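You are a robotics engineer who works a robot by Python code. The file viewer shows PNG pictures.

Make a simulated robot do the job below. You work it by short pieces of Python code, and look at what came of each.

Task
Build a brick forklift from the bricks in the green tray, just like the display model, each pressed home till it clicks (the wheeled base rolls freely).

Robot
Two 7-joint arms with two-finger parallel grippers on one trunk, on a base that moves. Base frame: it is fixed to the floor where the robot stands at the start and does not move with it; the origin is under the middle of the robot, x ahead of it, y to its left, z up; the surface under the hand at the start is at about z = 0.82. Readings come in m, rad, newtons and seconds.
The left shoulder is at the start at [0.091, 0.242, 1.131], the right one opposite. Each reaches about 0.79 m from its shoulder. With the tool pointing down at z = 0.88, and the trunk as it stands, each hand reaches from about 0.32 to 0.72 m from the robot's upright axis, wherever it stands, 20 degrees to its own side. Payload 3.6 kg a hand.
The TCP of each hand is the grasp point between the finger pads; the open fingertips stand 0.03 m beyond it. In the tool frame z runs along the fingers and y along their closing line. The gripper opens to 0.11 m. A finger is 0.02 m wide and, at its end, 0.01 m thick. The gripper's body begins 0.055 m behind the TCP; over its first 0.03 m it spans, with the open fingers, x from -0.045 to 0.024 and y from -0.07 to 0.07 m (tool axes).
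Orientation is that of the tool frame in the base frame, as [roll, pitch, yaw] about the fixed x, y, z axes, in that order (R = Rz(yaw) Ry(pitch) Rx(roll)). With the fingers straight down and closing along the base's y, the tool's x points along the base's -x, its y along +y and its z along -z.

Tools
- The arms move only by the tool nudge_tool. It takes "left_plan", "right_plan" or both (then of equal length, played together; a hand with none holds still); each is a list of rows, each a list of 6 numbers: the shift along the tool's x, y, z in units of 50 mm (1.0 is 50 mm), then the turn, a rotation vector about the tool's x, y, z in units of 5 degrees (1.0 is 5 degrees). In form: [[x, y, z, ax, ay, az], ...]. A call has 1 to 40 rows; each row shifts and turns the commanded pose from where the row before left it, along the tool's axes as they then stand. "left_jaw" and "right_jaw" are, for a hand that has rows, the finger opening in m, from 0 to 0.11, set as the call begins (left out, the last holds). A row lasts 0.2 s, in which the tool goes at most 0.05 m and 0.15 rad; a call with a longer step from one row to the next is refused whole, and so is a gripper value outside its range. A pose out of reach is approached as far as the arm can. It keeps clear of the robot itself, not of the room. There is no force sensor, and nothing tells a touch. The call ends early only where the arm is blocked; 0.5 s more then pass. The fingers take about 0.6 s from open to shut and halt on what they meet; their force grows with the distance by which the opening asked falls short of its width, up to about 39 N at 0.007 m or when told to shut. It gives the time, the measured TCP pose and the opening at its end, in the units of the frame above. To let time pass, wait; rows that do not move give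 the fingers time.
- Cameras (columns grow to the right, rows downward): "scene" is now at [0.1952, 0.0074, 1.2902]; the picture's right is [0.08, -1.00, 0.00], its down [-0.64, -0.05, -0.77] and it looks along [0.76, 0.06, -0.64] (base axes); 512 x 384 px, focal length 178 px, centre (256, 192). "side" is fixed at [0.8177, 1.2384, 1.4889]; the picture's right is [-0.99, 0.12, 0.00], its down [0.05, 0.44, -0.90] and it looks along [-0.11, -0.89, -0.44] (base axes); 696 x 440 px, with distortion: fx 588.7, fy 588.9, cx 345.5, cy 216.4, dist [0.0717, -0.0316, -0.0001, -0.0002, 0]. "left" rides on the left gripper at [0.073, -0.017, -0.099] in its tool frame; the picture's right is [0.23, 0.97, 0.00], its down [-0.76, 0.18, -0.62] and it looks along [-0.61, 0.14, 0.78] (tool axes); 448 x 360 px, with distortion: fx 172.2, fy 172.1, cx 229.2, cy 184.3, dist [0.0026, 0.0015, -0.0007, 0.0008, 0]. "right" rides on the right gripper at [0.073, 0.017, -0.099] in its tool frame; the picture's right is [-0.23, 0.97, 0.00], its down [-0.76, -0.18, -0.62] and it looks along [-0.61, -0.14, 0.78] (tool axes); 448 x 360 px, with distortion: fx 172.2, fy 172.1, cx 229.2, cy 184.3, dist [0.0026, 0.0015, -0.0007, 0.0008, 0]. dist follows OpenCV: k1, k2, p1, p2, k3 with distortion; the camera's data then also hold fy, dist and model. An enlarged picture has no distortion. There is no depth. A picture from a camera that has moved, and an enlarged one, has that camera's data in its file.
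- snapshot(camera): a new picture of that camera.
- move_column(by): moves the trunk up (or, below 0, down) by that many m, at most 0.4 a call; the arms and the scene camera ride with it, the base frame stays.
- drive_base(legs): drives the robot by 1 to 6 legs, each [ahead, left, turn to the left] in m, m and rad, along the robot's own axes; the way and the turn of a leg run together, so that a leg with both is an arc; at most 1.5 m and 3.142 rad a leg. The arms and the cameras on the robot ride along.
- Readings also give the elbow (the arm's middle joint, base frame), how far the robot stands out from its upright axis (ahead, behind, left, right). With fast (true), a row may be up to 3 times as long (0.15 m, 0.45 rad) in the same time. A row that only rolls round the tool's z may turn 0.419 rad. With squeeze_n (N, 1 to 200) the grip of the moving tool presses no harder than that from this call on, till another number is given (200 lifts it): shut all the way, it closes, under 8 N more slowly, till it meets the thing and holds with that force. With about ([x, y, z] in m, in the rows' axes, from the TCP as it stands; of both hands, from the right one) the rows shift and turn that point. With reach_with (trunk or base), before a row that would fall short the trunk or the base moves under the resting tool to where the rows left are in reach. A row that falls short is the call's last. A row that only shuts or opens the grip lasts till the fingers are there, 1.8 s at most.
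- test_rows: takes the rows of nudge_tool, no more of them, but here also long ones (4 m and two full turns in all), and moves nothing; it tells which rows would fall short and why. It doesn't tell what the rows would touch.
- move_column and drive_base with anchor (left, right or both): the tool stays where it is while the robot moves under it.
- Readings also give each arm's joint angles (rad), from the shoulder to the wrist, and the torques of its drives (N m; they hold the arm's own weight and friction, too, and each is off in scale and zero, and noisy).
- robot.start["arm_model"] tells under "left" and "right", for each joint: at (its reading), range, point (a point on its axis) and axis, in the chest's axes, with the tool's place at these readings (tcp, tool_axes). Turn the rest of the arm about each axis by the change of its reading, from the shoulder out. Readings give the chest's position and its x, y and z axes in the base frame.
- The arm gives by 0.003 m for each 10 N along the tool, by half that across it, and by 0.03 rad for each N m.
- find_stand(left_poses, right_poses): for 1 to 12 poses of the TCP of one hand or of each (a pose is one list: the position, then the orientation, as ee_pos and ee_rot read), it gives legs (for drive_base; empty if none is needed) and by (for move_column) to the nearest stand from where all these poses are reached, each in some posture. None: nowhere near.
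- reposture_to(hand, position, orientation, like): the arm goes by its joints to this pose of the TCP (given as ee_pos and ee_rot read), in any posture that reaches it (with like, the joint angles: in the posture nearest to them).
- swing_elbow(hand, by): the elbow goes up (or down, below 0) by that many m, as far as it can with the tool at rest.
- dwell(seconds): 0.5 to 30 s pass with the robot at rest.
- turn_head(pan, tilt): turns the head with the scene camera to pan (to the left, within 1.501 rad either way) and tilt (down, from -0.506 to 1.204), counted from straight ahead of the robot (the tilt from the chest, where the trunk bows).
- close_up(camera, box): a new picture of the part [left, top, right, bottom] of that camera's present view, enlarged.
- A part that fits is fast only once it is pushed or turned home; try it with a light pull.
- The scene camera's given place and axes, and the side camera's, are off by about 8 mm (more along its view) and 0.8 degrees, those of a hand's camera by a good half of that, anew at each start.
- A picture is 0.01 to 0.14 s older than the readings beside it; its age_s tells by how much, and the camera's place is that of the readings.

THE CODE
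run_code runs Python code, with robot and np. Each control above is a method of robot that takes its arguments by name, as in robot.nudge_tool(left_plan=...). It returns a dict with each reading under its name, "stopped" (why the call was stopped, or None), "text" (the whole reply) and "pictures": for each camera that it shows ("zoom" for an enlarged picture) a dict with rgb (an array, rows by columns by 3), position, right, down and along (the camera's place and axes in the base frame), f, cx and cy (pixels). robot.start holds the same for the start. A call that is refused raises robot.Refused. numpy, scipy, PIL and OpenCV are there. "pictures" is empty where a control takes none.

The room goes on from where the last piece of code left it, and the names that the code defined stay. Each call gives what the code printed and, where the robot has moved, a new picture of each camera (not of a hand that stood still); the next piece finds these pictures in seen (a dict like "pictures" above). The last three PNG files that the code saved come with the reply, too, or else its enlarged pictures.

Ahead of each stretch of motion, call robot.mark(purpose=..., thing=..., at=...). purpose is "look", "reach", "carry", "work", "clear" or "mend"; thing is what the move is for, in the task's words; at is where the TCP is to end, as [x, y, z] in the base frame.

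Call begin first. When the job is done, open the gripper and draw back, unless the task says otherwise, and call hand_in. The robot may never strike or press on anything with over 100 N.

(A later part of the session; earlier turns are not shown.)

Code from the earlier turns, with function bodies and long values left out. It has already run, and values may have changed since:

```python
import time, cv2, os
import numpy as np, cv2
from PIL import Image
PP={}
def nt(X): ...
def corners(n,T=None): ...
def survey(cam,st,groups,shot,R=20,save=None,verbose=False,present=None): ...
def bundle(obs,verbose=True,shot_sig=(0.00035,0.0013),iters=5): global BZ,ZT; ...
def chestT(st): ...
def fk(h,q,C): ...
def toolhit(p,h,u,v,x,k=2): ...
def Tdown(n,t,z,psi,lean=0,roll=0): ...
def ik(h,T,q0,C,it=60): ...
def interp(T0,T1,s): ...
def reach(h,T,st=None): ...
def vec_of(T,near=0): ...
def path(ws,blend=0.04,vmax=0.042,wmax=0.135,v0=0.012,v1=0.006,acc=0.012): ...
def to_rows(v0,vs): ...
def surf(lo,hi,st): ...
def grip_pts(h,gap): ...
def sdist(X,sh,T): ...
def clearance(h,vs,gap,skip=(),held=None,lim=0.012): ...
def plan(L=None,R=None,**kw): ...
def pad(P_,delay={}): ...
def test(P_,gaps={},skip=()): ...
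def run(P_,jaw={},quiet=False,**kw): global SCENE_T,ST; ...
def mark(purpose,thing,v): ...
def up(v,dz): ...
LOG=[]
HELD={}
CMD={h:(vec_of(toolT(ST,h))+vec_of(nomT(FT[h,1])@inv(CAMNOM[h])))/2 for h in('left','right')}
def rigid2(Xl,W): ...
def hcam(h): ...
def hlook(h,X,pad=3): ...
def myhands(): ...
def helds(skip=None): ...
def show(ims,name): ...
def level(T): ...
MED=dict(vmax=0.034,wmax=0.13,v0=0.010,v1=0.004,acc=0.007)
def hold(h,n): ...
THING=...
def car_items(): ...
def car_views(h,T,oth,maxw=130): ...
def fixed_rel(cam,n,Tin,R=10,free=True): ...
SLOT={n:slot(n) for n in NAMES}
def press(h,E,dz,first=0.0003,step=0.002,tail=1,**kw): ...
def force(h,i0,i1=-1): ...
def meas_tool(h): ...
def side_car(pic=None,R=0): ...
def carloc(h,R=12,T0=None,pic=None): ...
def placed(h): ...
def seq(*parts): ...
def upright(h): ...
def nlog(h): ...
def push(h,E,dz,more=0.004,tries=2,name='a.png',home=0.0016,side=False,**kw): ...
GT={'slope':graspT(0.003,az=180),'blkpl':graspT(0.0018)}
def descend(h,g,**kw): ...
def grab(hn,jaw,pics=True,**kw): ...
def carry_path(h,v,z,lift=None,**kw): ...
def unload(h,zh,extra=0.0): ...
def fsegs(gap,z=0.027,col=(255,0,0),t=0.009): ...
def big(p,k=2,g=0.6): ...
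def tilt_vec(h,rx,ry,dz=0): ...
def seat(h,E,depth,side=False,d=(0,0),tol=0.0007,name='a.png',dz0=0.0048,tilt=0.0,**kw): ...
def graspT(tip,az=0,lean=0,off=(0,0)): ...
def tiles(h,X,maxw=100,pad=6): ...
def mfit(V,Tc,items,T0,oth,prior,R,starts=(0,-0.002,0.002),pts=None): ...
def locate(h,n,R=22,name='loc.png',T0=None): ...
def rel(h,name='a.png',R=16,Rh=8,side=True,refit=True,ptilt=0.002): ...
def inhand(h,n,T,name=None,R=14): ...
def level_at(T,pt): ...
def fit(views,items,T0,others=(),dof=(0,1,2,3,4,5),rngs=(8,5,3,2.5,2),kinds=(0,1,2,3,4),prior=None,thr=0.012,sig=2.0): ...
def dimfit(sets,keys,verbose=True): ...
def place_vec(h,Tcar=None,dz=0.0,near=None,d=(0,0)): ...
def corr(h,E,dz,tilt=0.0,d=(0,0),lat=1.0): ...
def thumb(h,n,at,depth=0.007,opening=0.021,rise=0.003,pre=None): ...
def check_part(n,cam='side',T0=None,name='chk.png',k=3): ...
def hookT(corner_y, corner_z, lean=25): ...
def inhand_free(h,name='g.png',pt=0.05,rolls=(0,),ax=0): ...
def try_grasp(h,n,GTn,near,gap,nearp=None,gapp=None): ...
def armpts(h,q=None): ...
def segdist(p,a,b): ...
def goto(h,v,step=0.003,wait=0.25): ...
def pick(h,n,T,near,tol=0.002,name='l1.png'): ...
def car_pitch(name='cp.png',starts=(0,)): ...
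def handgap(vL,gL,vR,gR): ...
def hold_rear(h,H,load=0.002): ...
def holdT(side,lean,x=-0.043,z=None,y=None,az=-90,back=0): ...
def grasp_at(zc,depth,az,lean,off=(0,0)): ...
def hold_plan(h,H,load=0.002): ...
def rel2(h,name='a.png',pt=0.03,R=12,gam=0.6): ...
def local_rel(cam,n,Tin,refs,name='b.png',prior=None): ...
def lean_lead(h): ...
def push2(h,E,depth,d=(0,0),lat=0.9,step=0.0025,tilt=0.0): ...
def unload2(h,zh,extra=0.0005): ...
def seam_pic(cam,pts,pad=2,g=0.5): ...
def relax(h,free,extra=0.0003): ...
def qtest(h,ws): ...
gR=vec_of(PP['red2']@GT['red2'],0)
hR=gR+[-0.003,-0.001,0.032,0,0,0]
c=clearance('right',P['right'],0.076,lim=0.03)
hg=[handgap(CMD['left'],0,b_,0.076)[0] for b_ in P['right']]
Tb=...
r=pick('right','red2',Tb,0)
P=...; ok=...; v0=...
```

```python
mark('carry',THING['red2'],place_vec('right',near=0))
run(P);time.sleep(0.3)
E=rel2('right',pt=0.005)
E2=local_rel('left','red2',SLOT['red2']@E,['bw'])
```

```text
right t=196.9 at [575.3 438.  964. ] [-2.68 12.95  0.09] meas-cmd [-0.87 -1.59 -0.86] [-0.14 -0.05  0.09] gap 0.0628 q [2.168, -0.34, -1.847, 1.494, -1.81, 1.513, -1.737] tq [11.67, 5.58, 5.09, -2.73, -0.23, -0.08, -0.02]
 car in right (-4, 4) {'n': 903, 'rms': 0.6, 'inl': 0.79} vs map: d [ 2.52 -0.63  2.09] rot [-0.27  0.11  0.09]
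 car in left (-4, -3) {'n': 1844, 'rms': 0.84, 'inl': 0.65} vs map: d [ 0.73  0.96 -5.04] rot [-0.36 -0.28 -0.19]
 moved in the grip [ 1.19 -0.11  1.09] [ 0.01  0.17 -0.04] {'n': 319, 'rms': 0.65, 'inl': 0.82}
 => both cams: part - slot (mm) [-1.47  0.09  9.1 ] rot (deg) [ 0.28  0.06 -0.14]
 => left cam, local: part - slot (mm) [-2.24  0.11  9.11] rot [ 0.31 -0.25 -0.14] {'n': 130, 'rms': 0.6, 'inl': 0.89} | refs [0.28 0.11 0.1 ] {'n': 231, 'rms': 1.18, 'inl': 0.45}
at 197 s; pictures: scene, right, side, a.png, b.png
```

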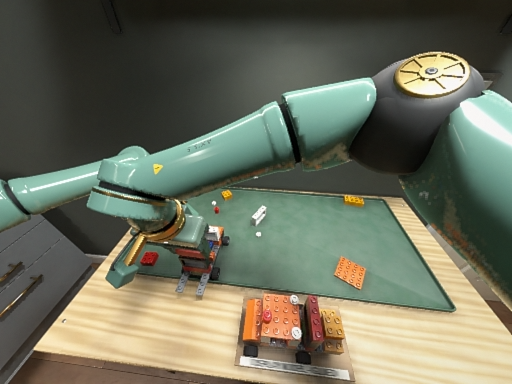

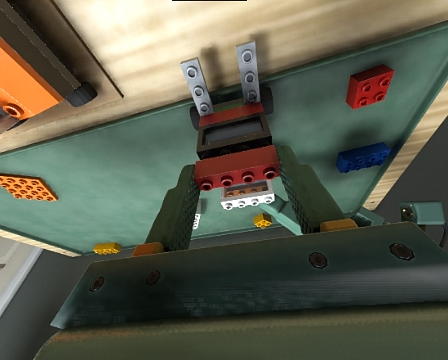

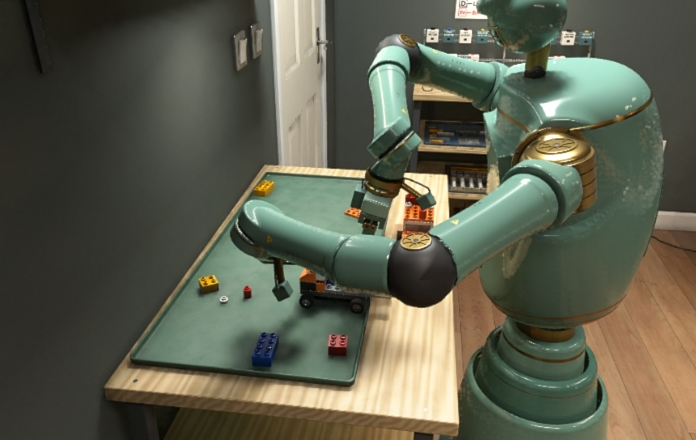

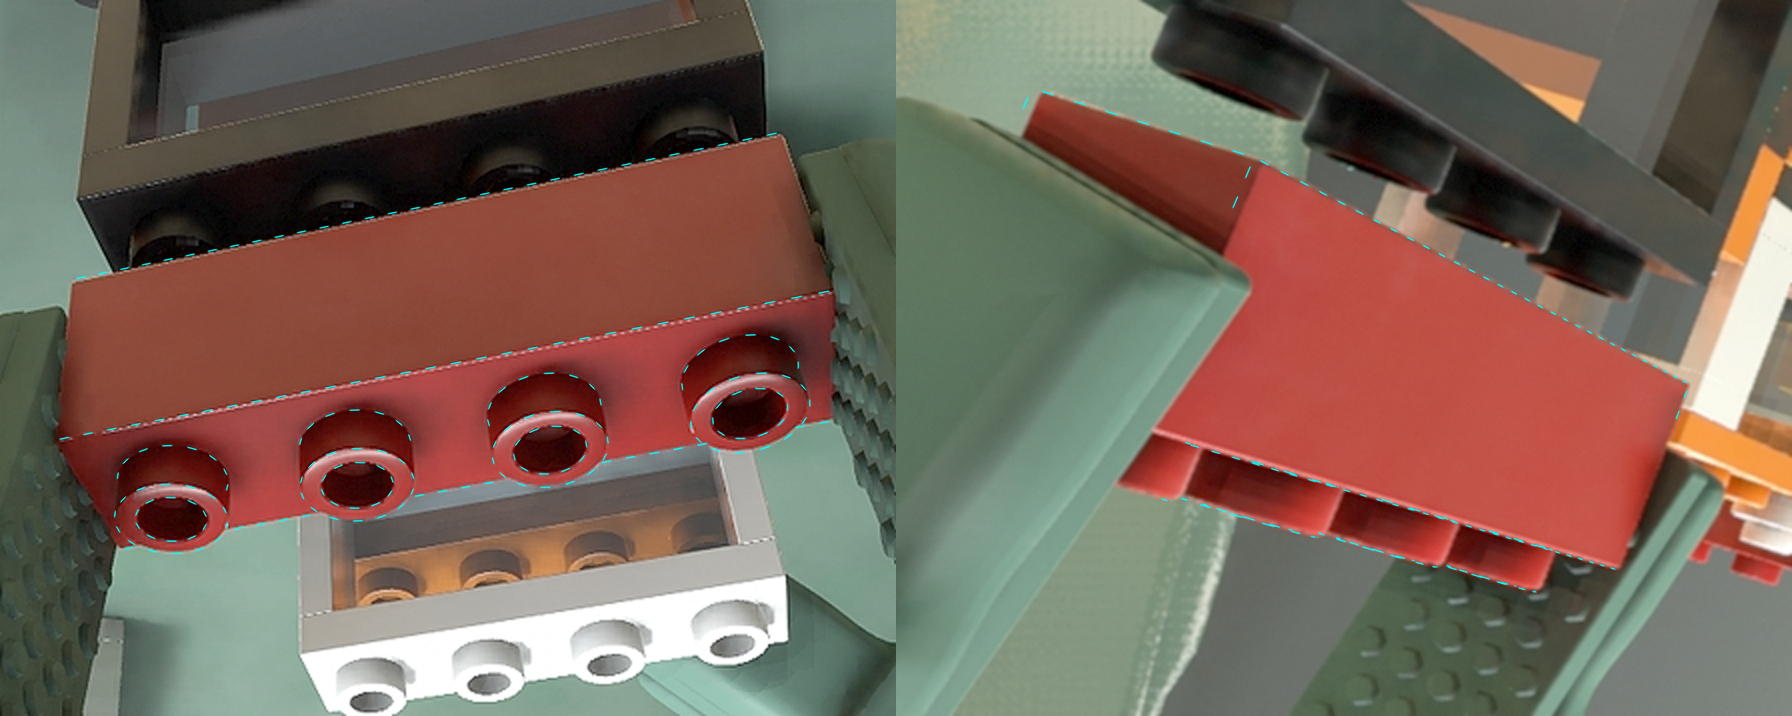

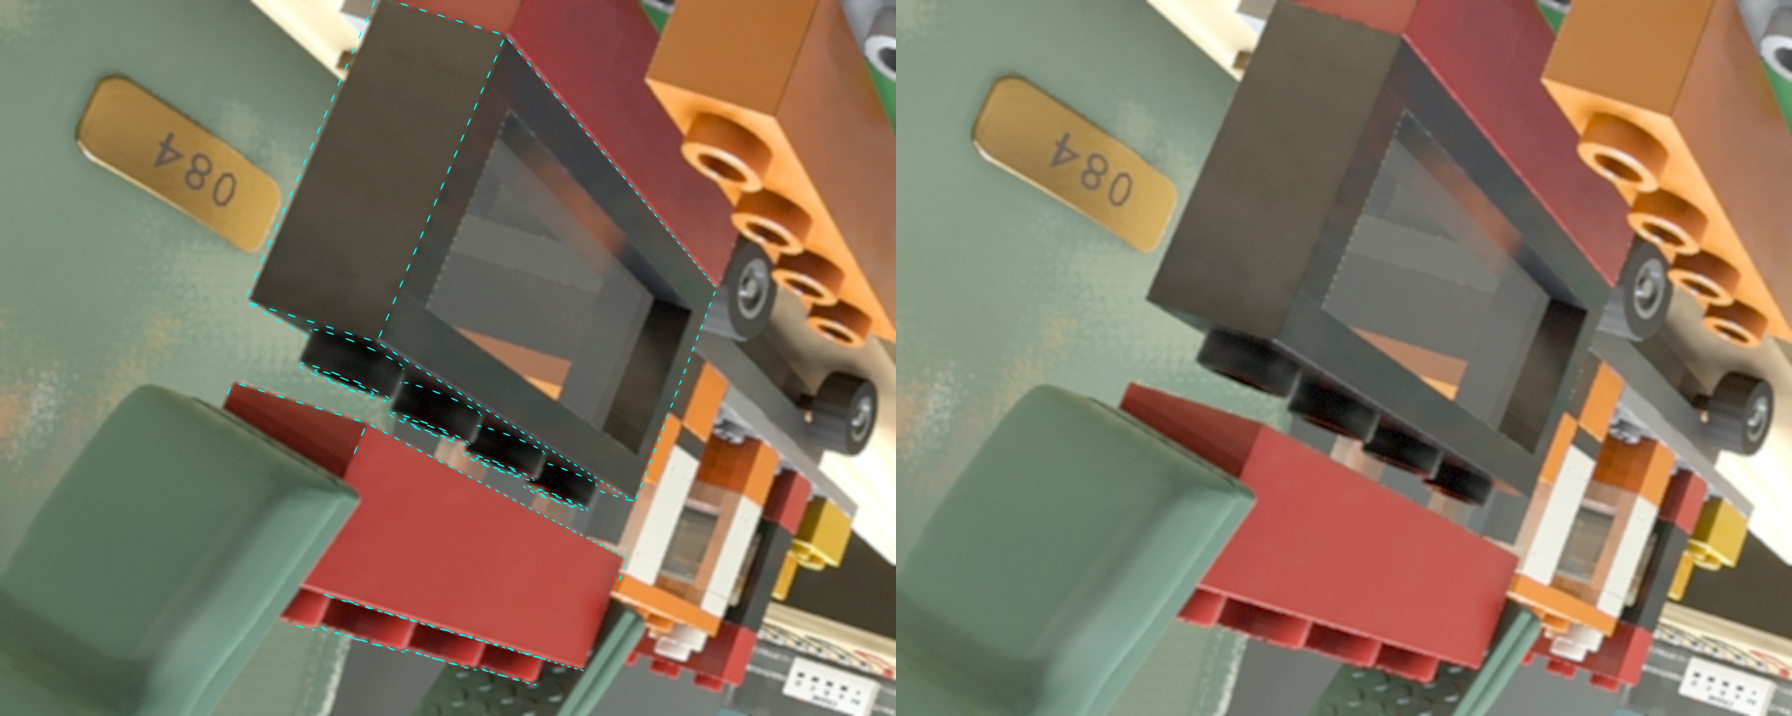

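```python
E[0,3]=-0.0019
goto('right',corr('right',E,0.005,lat=0.9))
E=rel2('right',pt=0.005,name=None)
E2=local_rel('left','red2',SLOT['red2']@E,['bw'])
E[0,3]=(E[0,3]+E2[0,3])/2
if np.abs(E[:2,3]).max()<0.0008:
    free=([l for l in LOG if l[0]=='right'][-1][2]-CMD['right'])[:3]*1000
    zh=push2('right',E,-0.0065)
    E=rel2('right',pt=0.005)
    E2=local_rel('left','red2',SLOT['red2']@E,['bw'])
```

```text
car in right (-5, 2) {'n': 873, 'rms': 0.62, 'inl': 0.76} vs map: d [ 3.23 -0.51  1.08] rot [-0.18  0.09  0.19]
 car in left (-4, -3) {'n': 1840, 'rms': 0.87, 'inl': 0.64} vs map: d [ 0.73  0.97 -5.03] rot [-0.35 -0.27 -0.18]
 moved in the grip [-0.22  0.04 -0.13] [ 0.1   0.19 -0.15] {'n': 379, 'rms': 0.65, 'inl': 0.81}
 => both cams: part - slot (mm) [-0.65 -0.04  5.86] rot (deg) [ 0.29  0.27 -0.25]
 => left cam, local: part - slot (mm) [-1.1  -0.05  5.73] rot [ 0.3   0.4  -0.25] {'n': 183, 'rms': 0.77, 'inl': 0.8} | refs [0.11 0.11 0.18] {'n': 197, 'rms': 1.06, 'inl': 0.49}
at 198 s; pictures: scene, right, side, b.png
```

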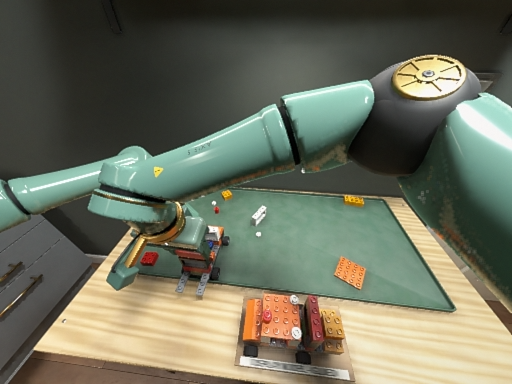

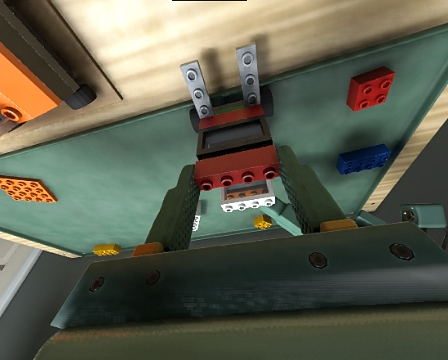

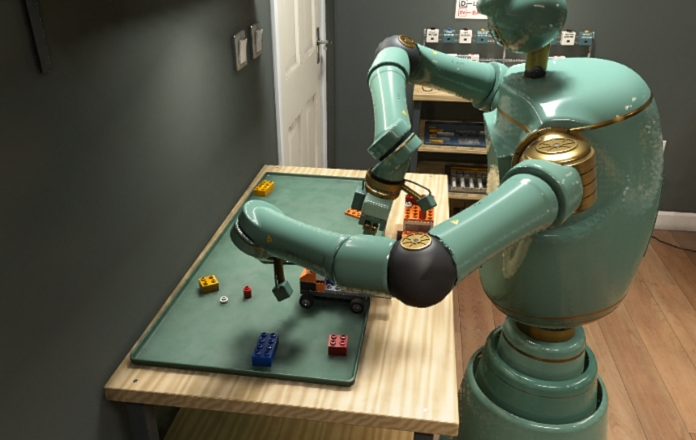

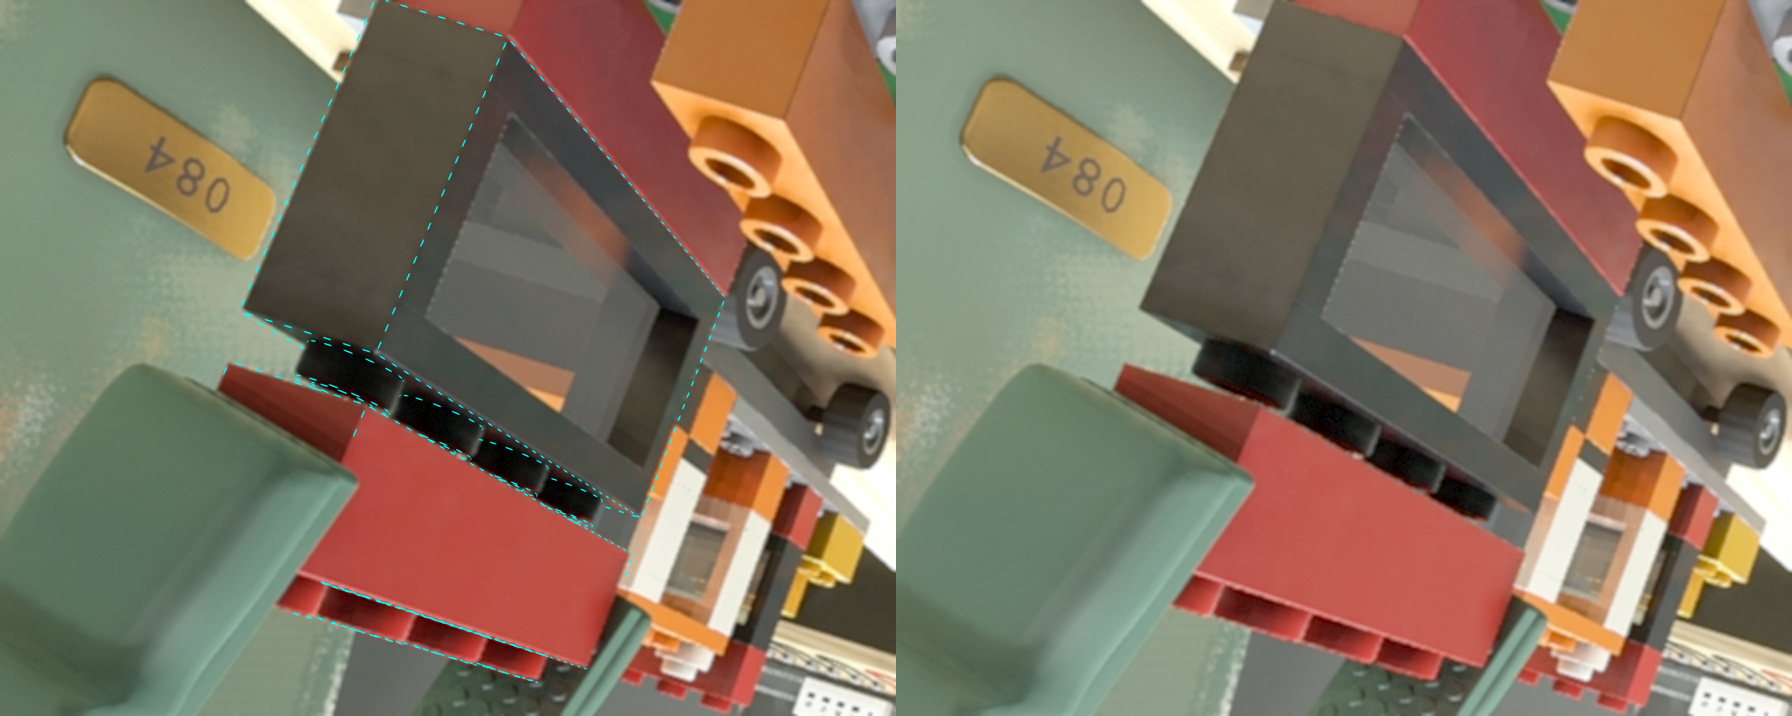

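```python
def push2(h,E,depth,d=(0,0),lat=0.9,step=0.0025,tilt=0.0,settle=0):
    i0=nlog(h);zh=corr(h,E,0,d=d,lat=lat,tilt=tilt);mark('work',THING[HELD[h][0]],zh)
    v1=corr(h,E,min(E[2,3]-0.0001,0.005),d=d,lat=lat,tilt=tilt);v2=corr(h,E,depth,d=d,lat=lat,tilt=tilt);v2[:2]+=lean_lead(h)*abs(depth)
    n=max(1,int(np.ceil(abs(v2[2]-v1[2])/step)))
    run({h:[v1]*(1+settle)+[v1+(v2-v1)*(i+1)/n for i in range(n)]+[v2]});print('force',force(h,i0));return zh
def freeoff(h): return ([l for l in LOG if l[0]==h][-1][2]-CMD[h])[:3]*1000
free=freeoff('right');print(free)
zh=push2('right',E,-0.0065,lat=1.0,settle=1)
E=rel2('right',pt=0.005)
E2=local_rel('left','red2',SLOT['red2']@E,['bw'])
```

```text
[ 1.41250412 -1.17063114 -0.86667627]
right t=199.3 at [574.9 437.9 954.4] [-2.39 13.29 -0.21] meas-cmd [ 0.59 -1.77  6.  ] [-0.23  0.29 -0.21] gap 0.0628 q [2.15, -0.344, -1.859, 1.506, -1.826, 1.491, -1.714] tq [7.25, 2.36, 0.15, -0.45, 0.49, 0.18, -0.13]
force [-0.2  2.4 16.3]
 car in right (-2, 0) {'n': 830, 'rms': 0.6, 'inl': 0.81} vs map: d [ 2.84  0.08 -5.42] rot [ 0.1  -0.17  0.15]
 car in left (-4, -3) {'n': 1714, 'rms': 0.8, 'inl': 0.67} vs map: d [ 0.76  1.13 -5.02] rot [-0.27 -0.36 -0.12]
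 moved in the grip [ 0.14 -0.02  0.24] [-0.01  0.22  0.09] {'n': 366, 'rms': 0.83, 'inl': 0.71}
 => both cams: part - slot (mm) [ 0.32 -0.23 -0.01] rot (deg) [-0.    0.75  0.13]
 => left cam, local: part - slot (mm) [-0.27 -0.24 -0.08] rot [0.06 1.03 0.13] {'n': 175, 'rms': 0.89, 'inl': 0.73} | refs [0.18 0.15 0.01] {'n': 113, 'rms': 0.75, 'inl': 0.64}
at 199 s; pictures: scene, right, side, a.png, b.png
```

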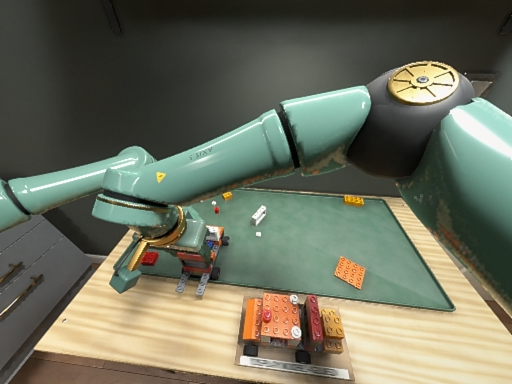

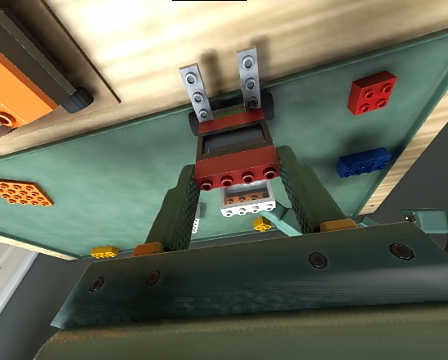

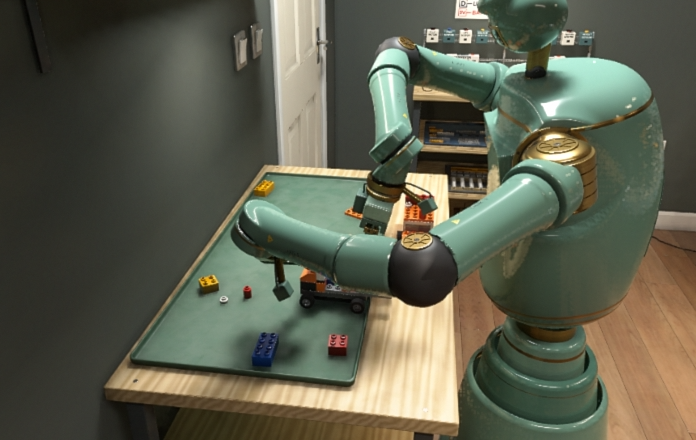

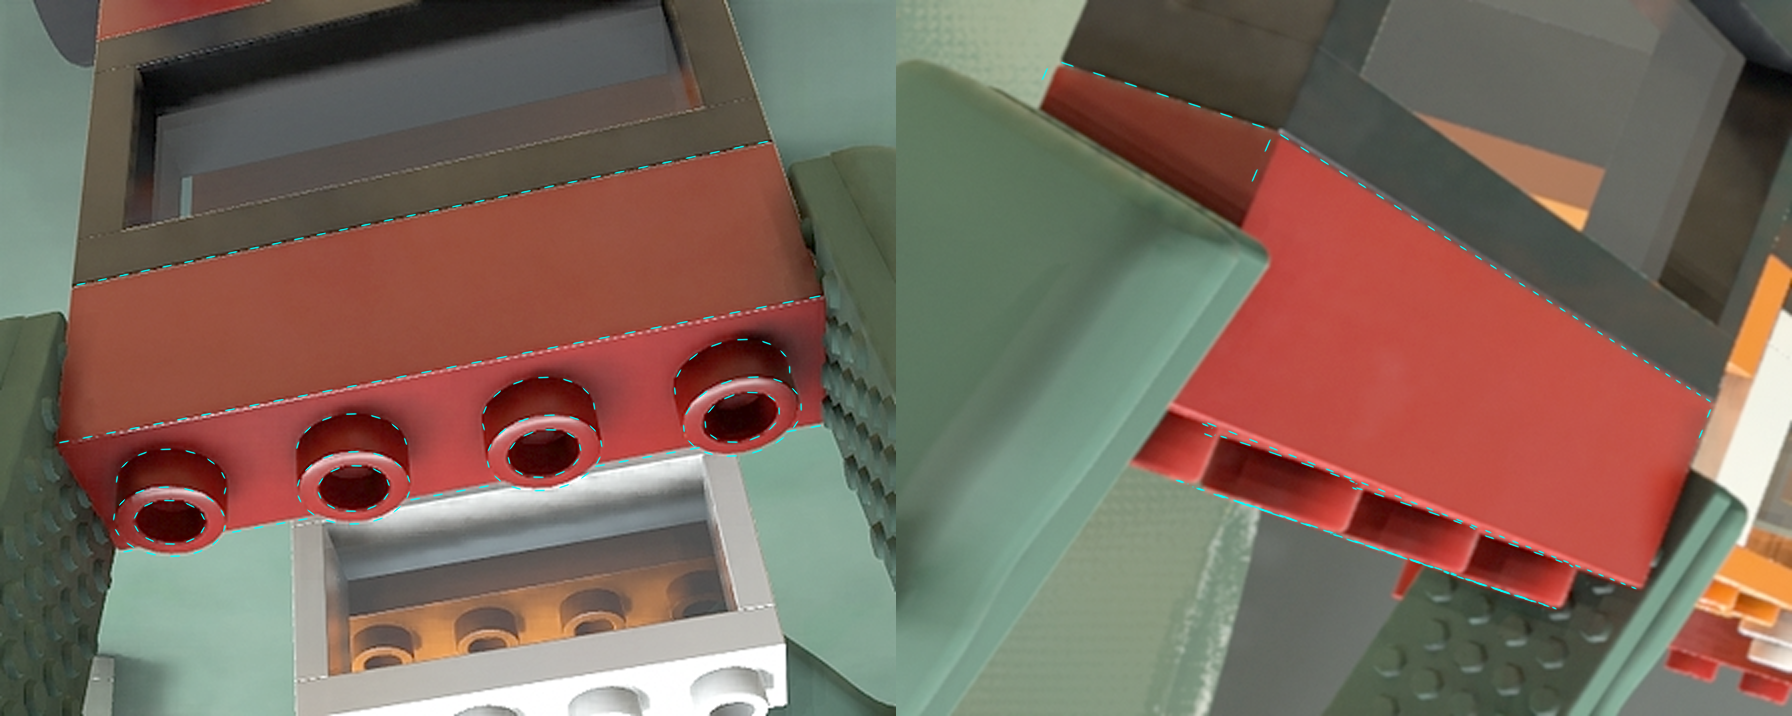

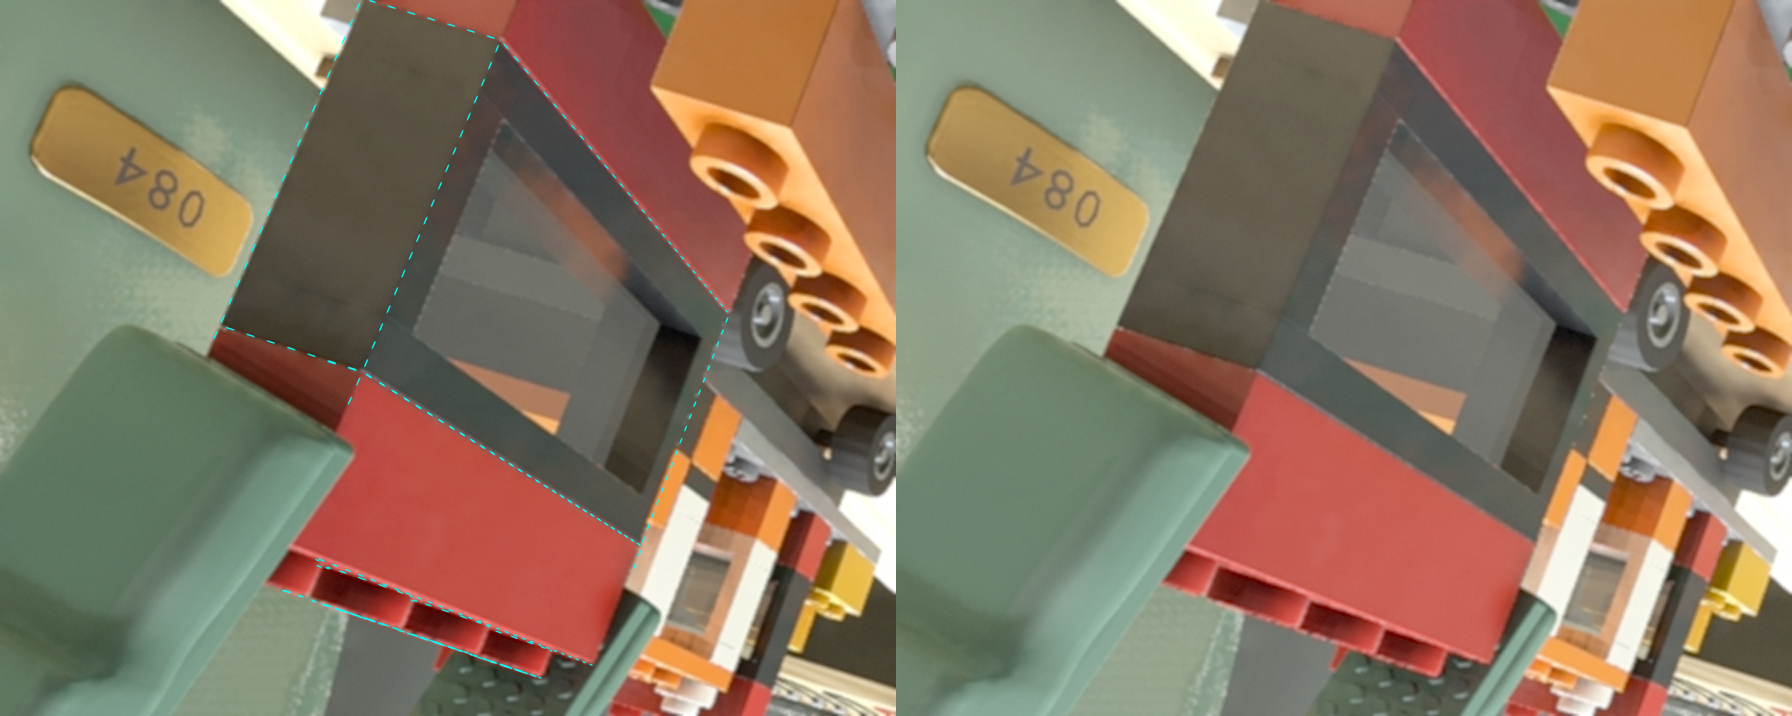

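```python
a1,p1=seam_pic('left',[[0.048,-0.032,0.064],[0.064,-0.032,0.064],[0.048,0.0,0.064]])
Image.fromarray(cv2.resize(a1[150:600,130:830],None,fx=2.4,fy=2.4,interpolation=cv2.INTER_CUBIC)).save('c.png')
```

```text
at 199 s; pictures: c.png
```

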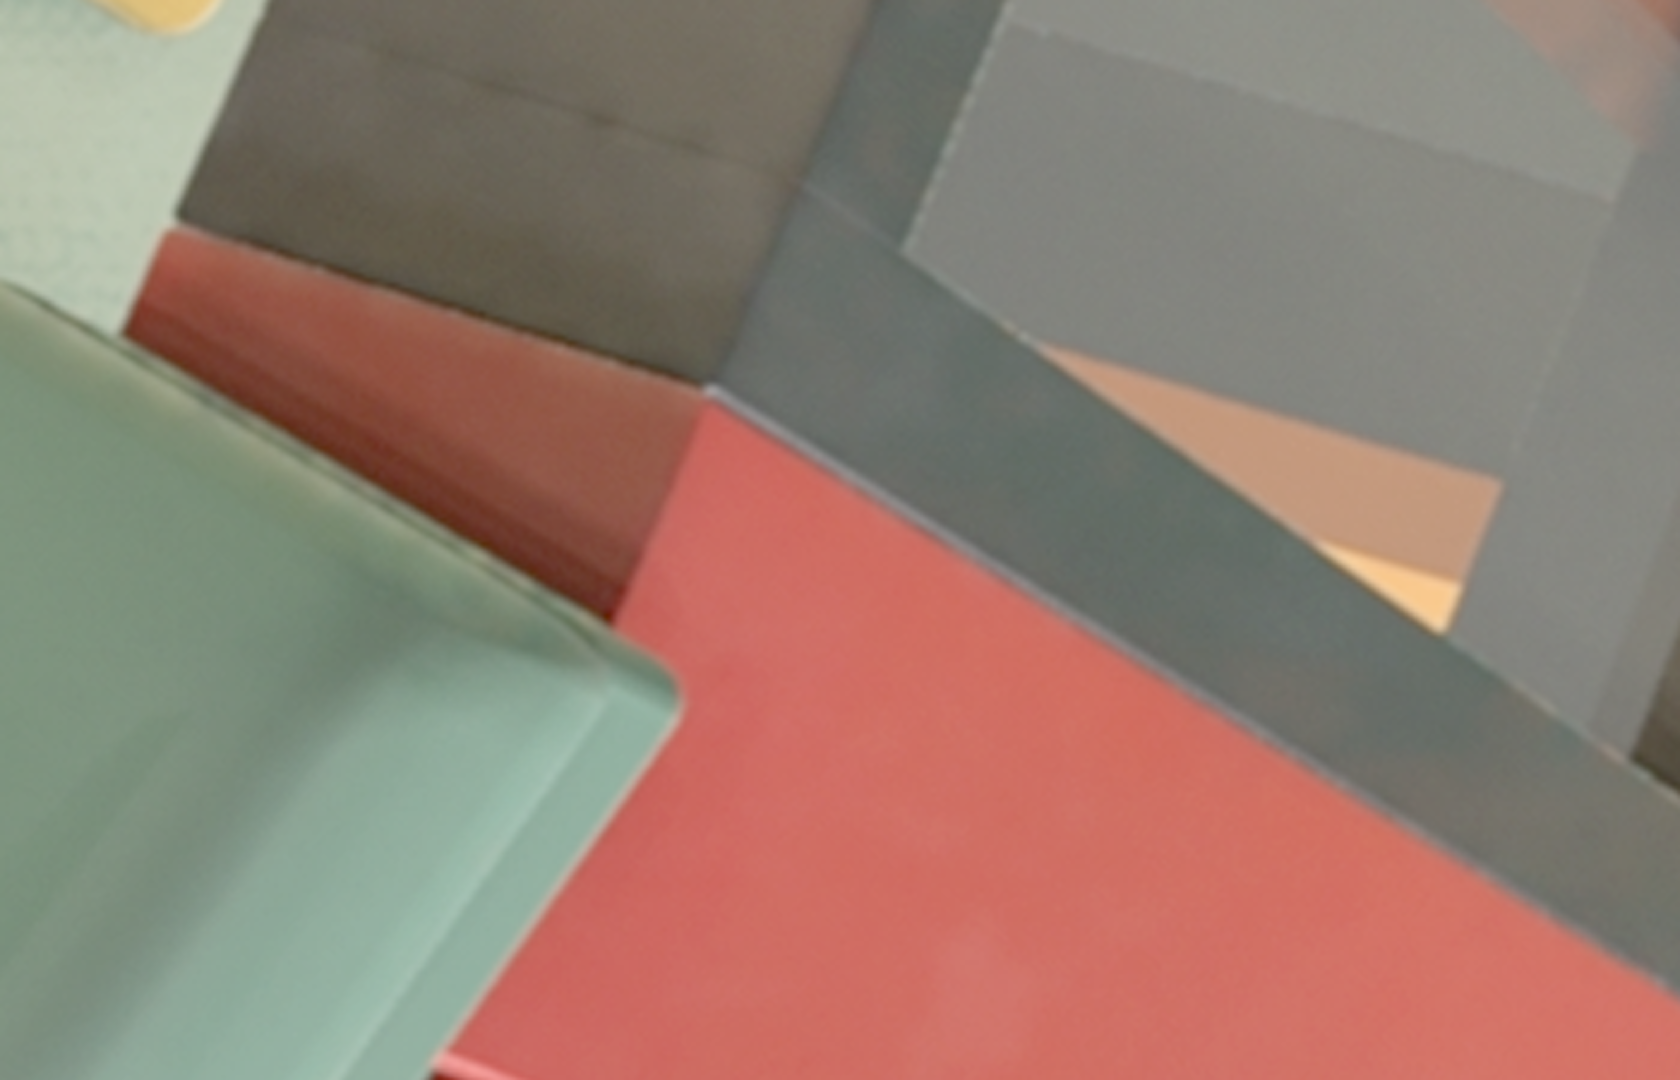

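```python
relax('right',free);placed('right')
GT['yel24']=grasp_at(0.0125,0.005,0,19);gR=vec_of(PP['yel24']@GT['yel24'],0);hR=gR+[-0.008,0.001,0.032,0,0,0]
v0=CMD['right'].copy()
P={'right':[v0]+path([v0,v0+[-0.0007,0,0.003,0,0,0],v0+[-0.008,0,0.04,0,0,0],np.array([0.66,0.25,0.995,-5,16,0]),hR+[-0.03,0.02,0.04,0,0,0],hR],**{**MED,'vmax':0.042},blend=0.03)}
ok=test(P,{'right':0.076});c=clearance('right',P['right'],0.076,lim=0.03);hg=[handgap(CMD['left'],0,b_,0.076)[0] for b_ in P['right'][:8]];print(c,hg)
if ok and min(x[0] for x in c.values())>4 and min(hg)>25:
    mark('reach',THING['yel24'],gR)
    run(P,{'right':0.076});time.sleep(0.3)
    Tb=locate('right','yel24',name='l1.png')
    carloc('left');local_rel('left','red2',SLOT['red2'],['bw'])
```

```text
rows 21 every row is in reach
 clear right {'base': (5.8, 'finger', 1.0)}
{'base': (5.8, 'finger', 1.0), 'yel24': (17.5, 'finger', 20.0)} [61, 61, 62, 64, 77, 89, 109, 136]
right t=205.0 at [893.3 -42.8 891.7] [-9.27 19.02 -0.15] meas-cmd [ 0.42 -3.22  0.01] [-0.23  0.02 -0.15] gap 0.0757 q [1.894, 0.565, -2.103, 1.018, -1.733, 1.129, -2.808] tq [17.56, -0.26, 4.47, -2.88, -0.19, -0.35, -0.08]
right yel24 shift (8, -13) {'n': 364, 'rms': 0.73, 'inl': 0.72} d(n,t,z) [-3.53  1.99  1.06] rot [0.01 0.01 0.32] | finger tip in its frame [ 2.75  1.67 39.03]
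 car in left (-3, -1) {'n': 2045, 'rms': 0.84, 'inl': 0.68} vs map: d [ 0.61  1.2  -4.97] rot [-0.22 -0.29  0.02]
 => left cam, local: part - slot (mm) [-0.06  0.01 -0.14] rot [ 0.17  0.72 -0.02] {'n': 243, 'rms': 1.08, 'inl': 0.52} | refs [ 0.14  0.15 -0.  ] {'n': 116, 'rms': 0.83, 'inl': 0.53}
at 205 s; pictures: scene, right, side, l1.png, b.png
```

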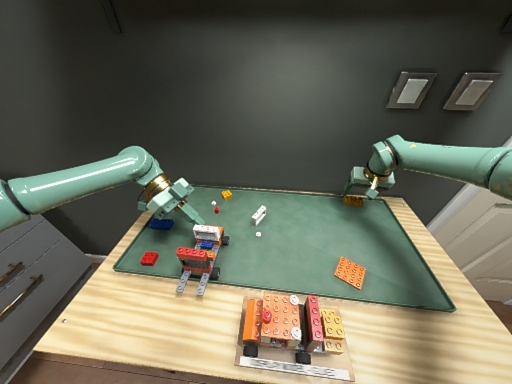

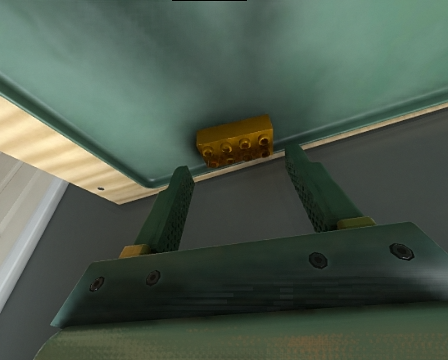

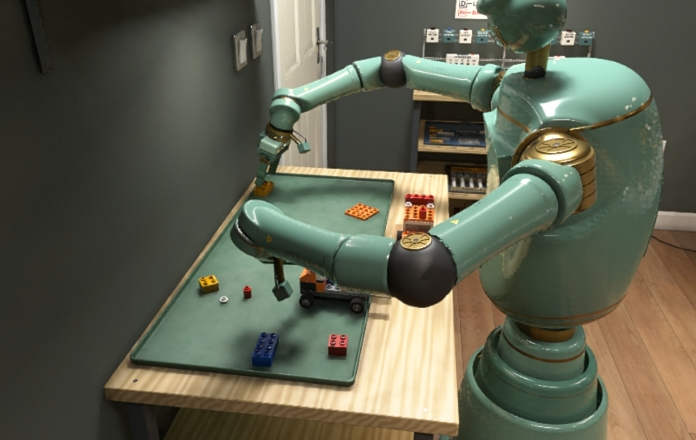

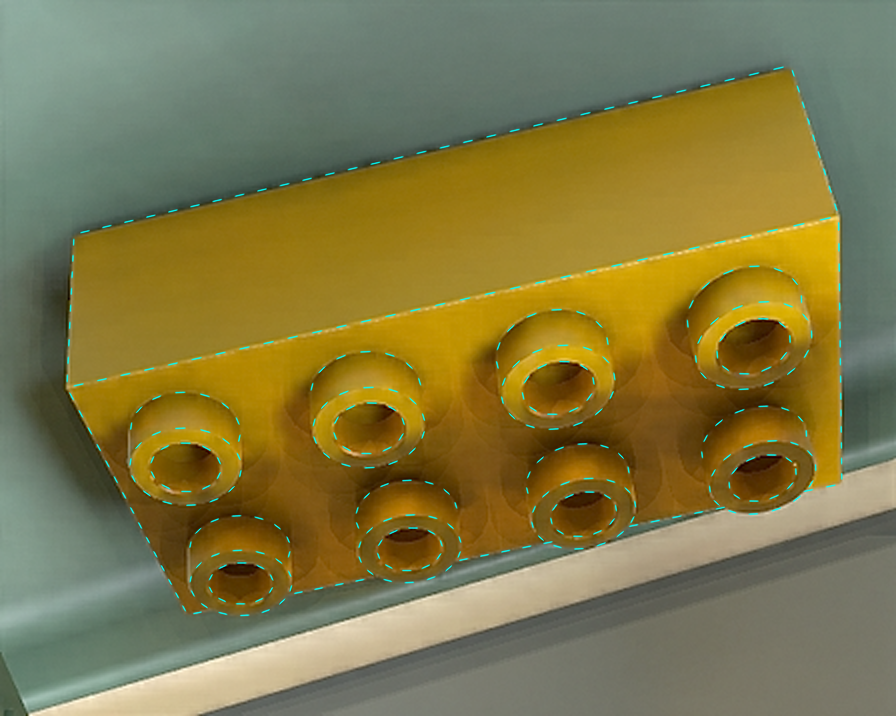

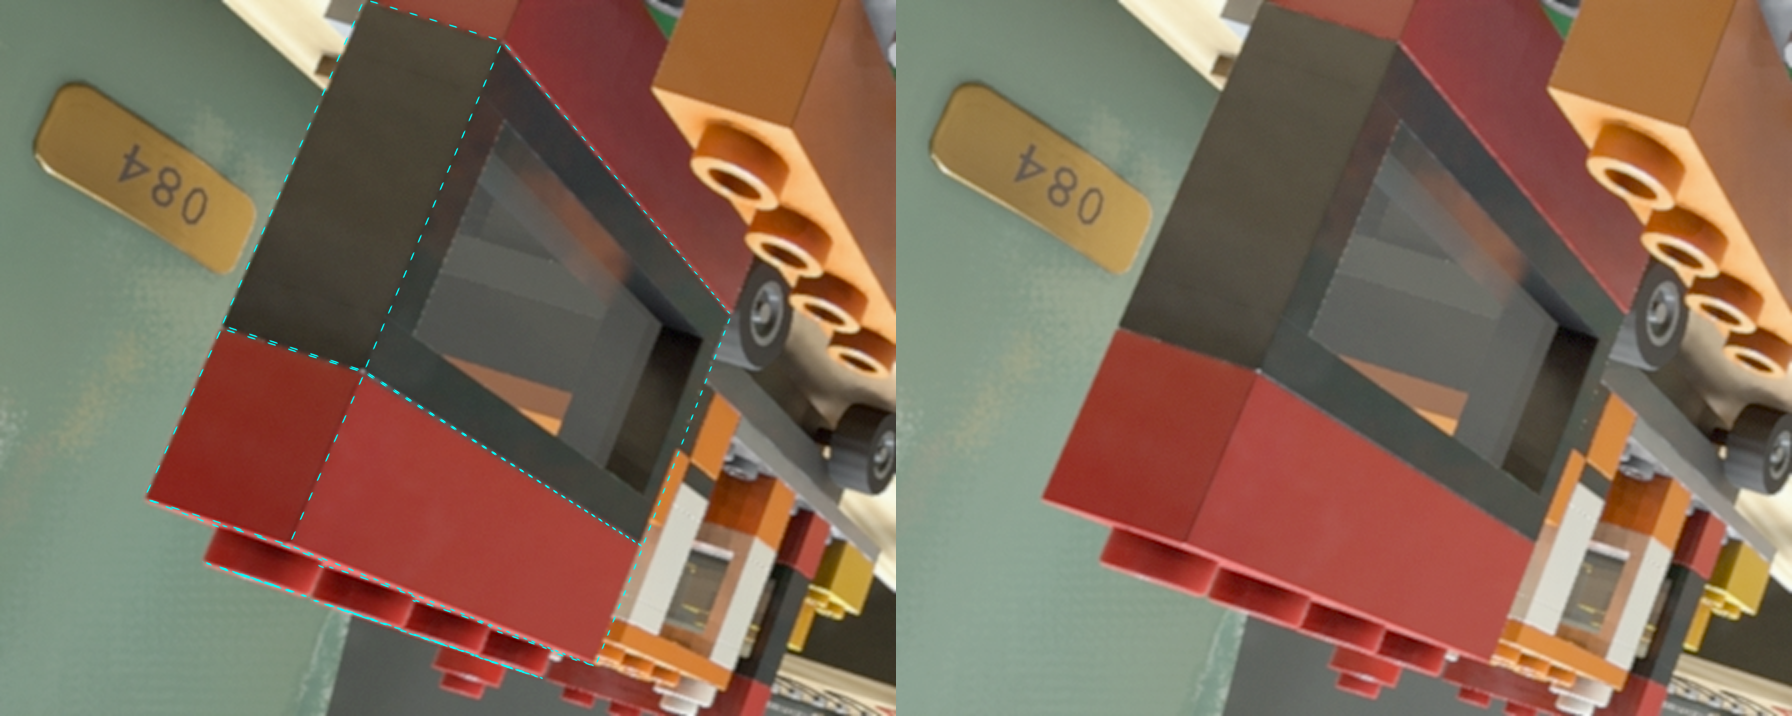

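```python
r=pick('right','yel24',Tb,0)
if r is True:
    upright('right');v=place_vec('right',dz=0.010,near=0);print(v)
    v0=CMD['right'];a=v0+[-0.02,0.005,0.08,0,0,0];m=np.array([0.62,0.25,1.02,-4,19,0]);b=v.copy();b[2]=1.0;b[0]-=0.008
    P={'right':path([v0,up(v0,0.025),a,m,b,v],**{**MED,'vmax':0.04},blend=0.035)}
    ok=test(P);print(clearance('right',P['right'],0.0626,held=HELD['right'],lim=0.035),[handgap(CMD['left'],0,b_,0.063)[0] for b_ in P['right'][-8:]])
```

```text
right t=206.2 at [897.7 -40.8 860.3] [-8.81 19.02 -0.09] meas-cmd [ 0.41 -2.21 -0.45] [-0.09  0.02 -0.09] gap 0.0757 q [1.817, 0.534, -2.087, 0.944, -1.723, 1.077, -2.822] tq [18.39, 0.13, 4.11, -2.28, -0.11, -0.31, -0.07]
right yel24 shift (-1, 7) {'n': 350, 'rms': 0.69, 'inl': 0.72} d(n,t,z) [ 0.89 -0.53  0.81] rot [ 0.01 -0.01 -0.22] | finger tip in its frame [-0.55 -0.39  7.28]
tool vs wanted [1.18 0.35 0.45]
right t=207.4 at [897.4 -40.4 860.6] [-8.81 19.02 -0.09] meas-cmd [ 0.1  -1.78 -0.15] [-0.09  0.02 -0.09] gap 0.0625 q [1.819, 0.534, -2.089, 0.948, -1.724, 1.079, -2.819] tq [18.89, 0.83, 4.19, -2.15, -0.14, -0.28, -0.08]
in hand right yel24 (1, 0) {'n': 324, 'rms': 0.75, 'inl': 0.68} p(mm)=[ 2.82 -0.28 35.82] rpy=[-179.86   19.06    0.38] tip above its foot 7.4
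[ 5.32834574e-01  4.41276407e-01  9.07427840e-01 -1.92925398e+00
  1.90000000e+01 -5.36718602e-15]
rows 23 every row is in reach
 clear right {'base': (6.6, 'held', 22.0)}
{'wall': (33.3, 'held', 0.0), 'tray': (19.6, 'finger', 0.0), 'rim': (21.3, 'held', 0.0), 'base': (6.6, 'held', 22.0)} [126, 106, 97, 102, 105, 98, 95, 95]
at 207 s; pictures: scene, right, side, l1.png, g_right.png
```

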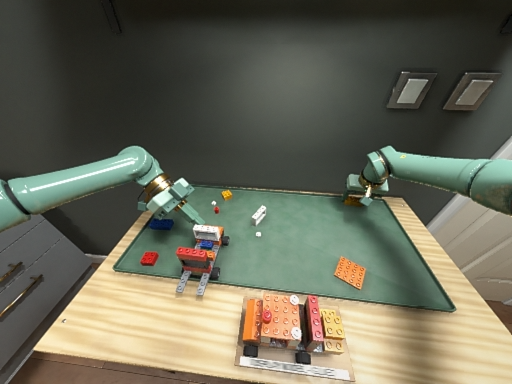

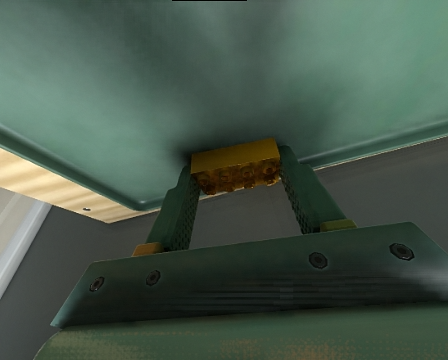

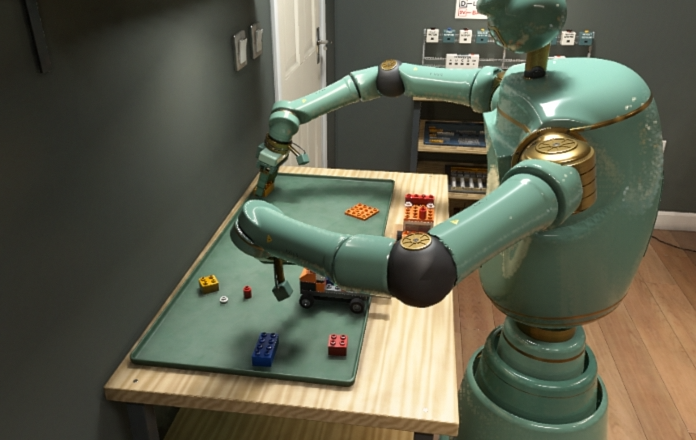

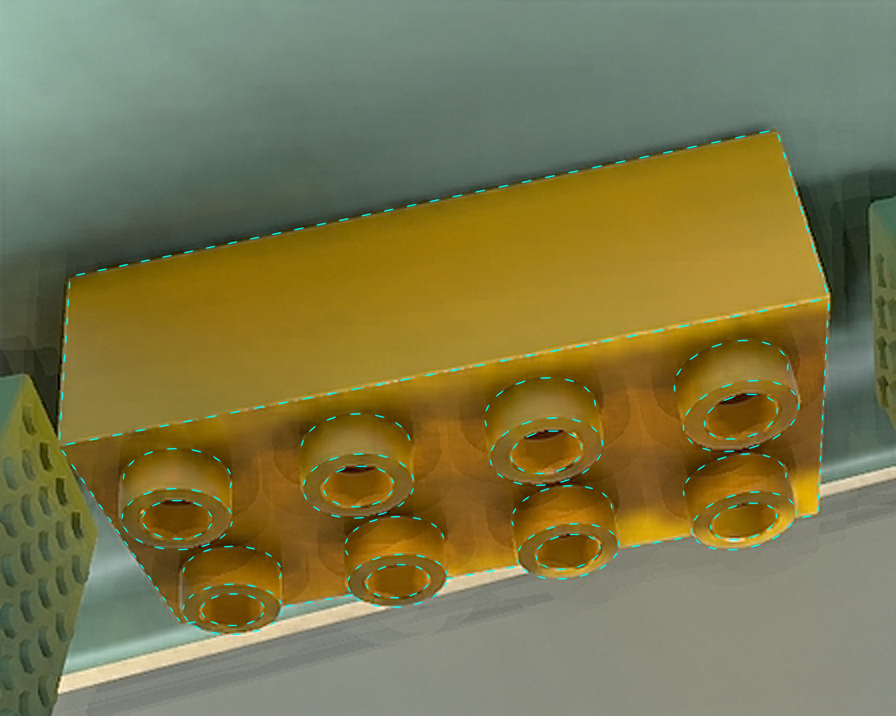

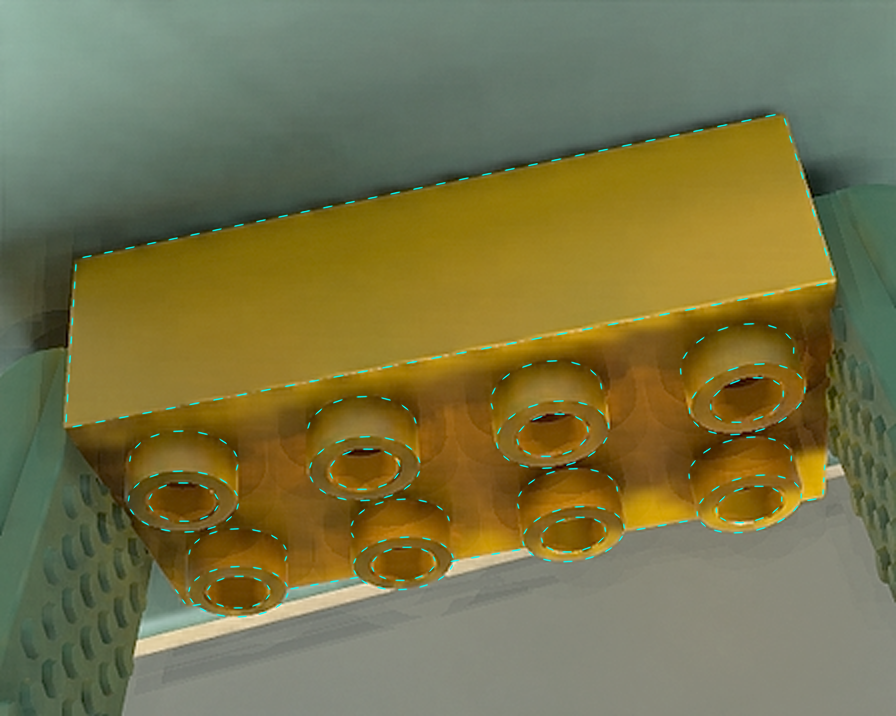

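```python
mark('carry',THING['yel24'],place_vec('right',near=0))
run(P);time.sleep(0.3)
E=rel2('right',pt=0.005)
E2=local_rel('left','yel24',SLOT['yel24']@E,['red1','greyR','greyL'])
print(robot.test_rows(right_plan=to_rows(CMD['right'],[up(CMD['right'],-0.009),up(CMD['right'],-0.018)+[0.001,0.001,0,0,0,0]]))['text'])
```

```text
right t=212.5 at [533.5 440.6 907.1] [-1.99 18.91  0.09] meas-cmd [ 0.68 -0.64 -0.33] [-0.06 -0.09  0.09] gap 0.0625 q [2.046, -0.41, -1.861, 1.637, -2.103, 1.58, -1.494] tq [11.28, 4.16, 5.46, -1.75, -0.19, -0.06, -0.08]
 car in right (-3, 5) {'n': 235, 'rms': 0.53, 'inl': 0.86} vs map: d [ 2.21 -0.45  0.19] rot [-0.04  0.09  0.24]
 car in left (-5, -2) {'n': 2029, 'rms': 0.82, 'inl': 0.7} vs map: d [ 0.63  1.21 -4.86] rot [-0.27 -0.33 -0.03]
 moved in the grip [-0.07  0.01 -0.12] [ 0.05 -0.02  0.07] {'n': 483, 'rms': 0.75, 'inl': 0.72}
 => both cams: part - slot (mm) [-2.3   0.06  9.85] rot (deg) [ 0.08 -0.11 -0.17]
 => left cam, local: part - slot (mm) [-2.24  0.07  9.76] rot [ 0.05 -0.15 -0.16] {'n': 144, 'rms': 0.94, 'inl': 0.68} | refs [-0.    0.    0.07] {'n': 264, 'rms': 1.01, 'inl': 0.58}
every row is in reach
at 213 s; pictures: scene, right, side, a.png, b.png
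```

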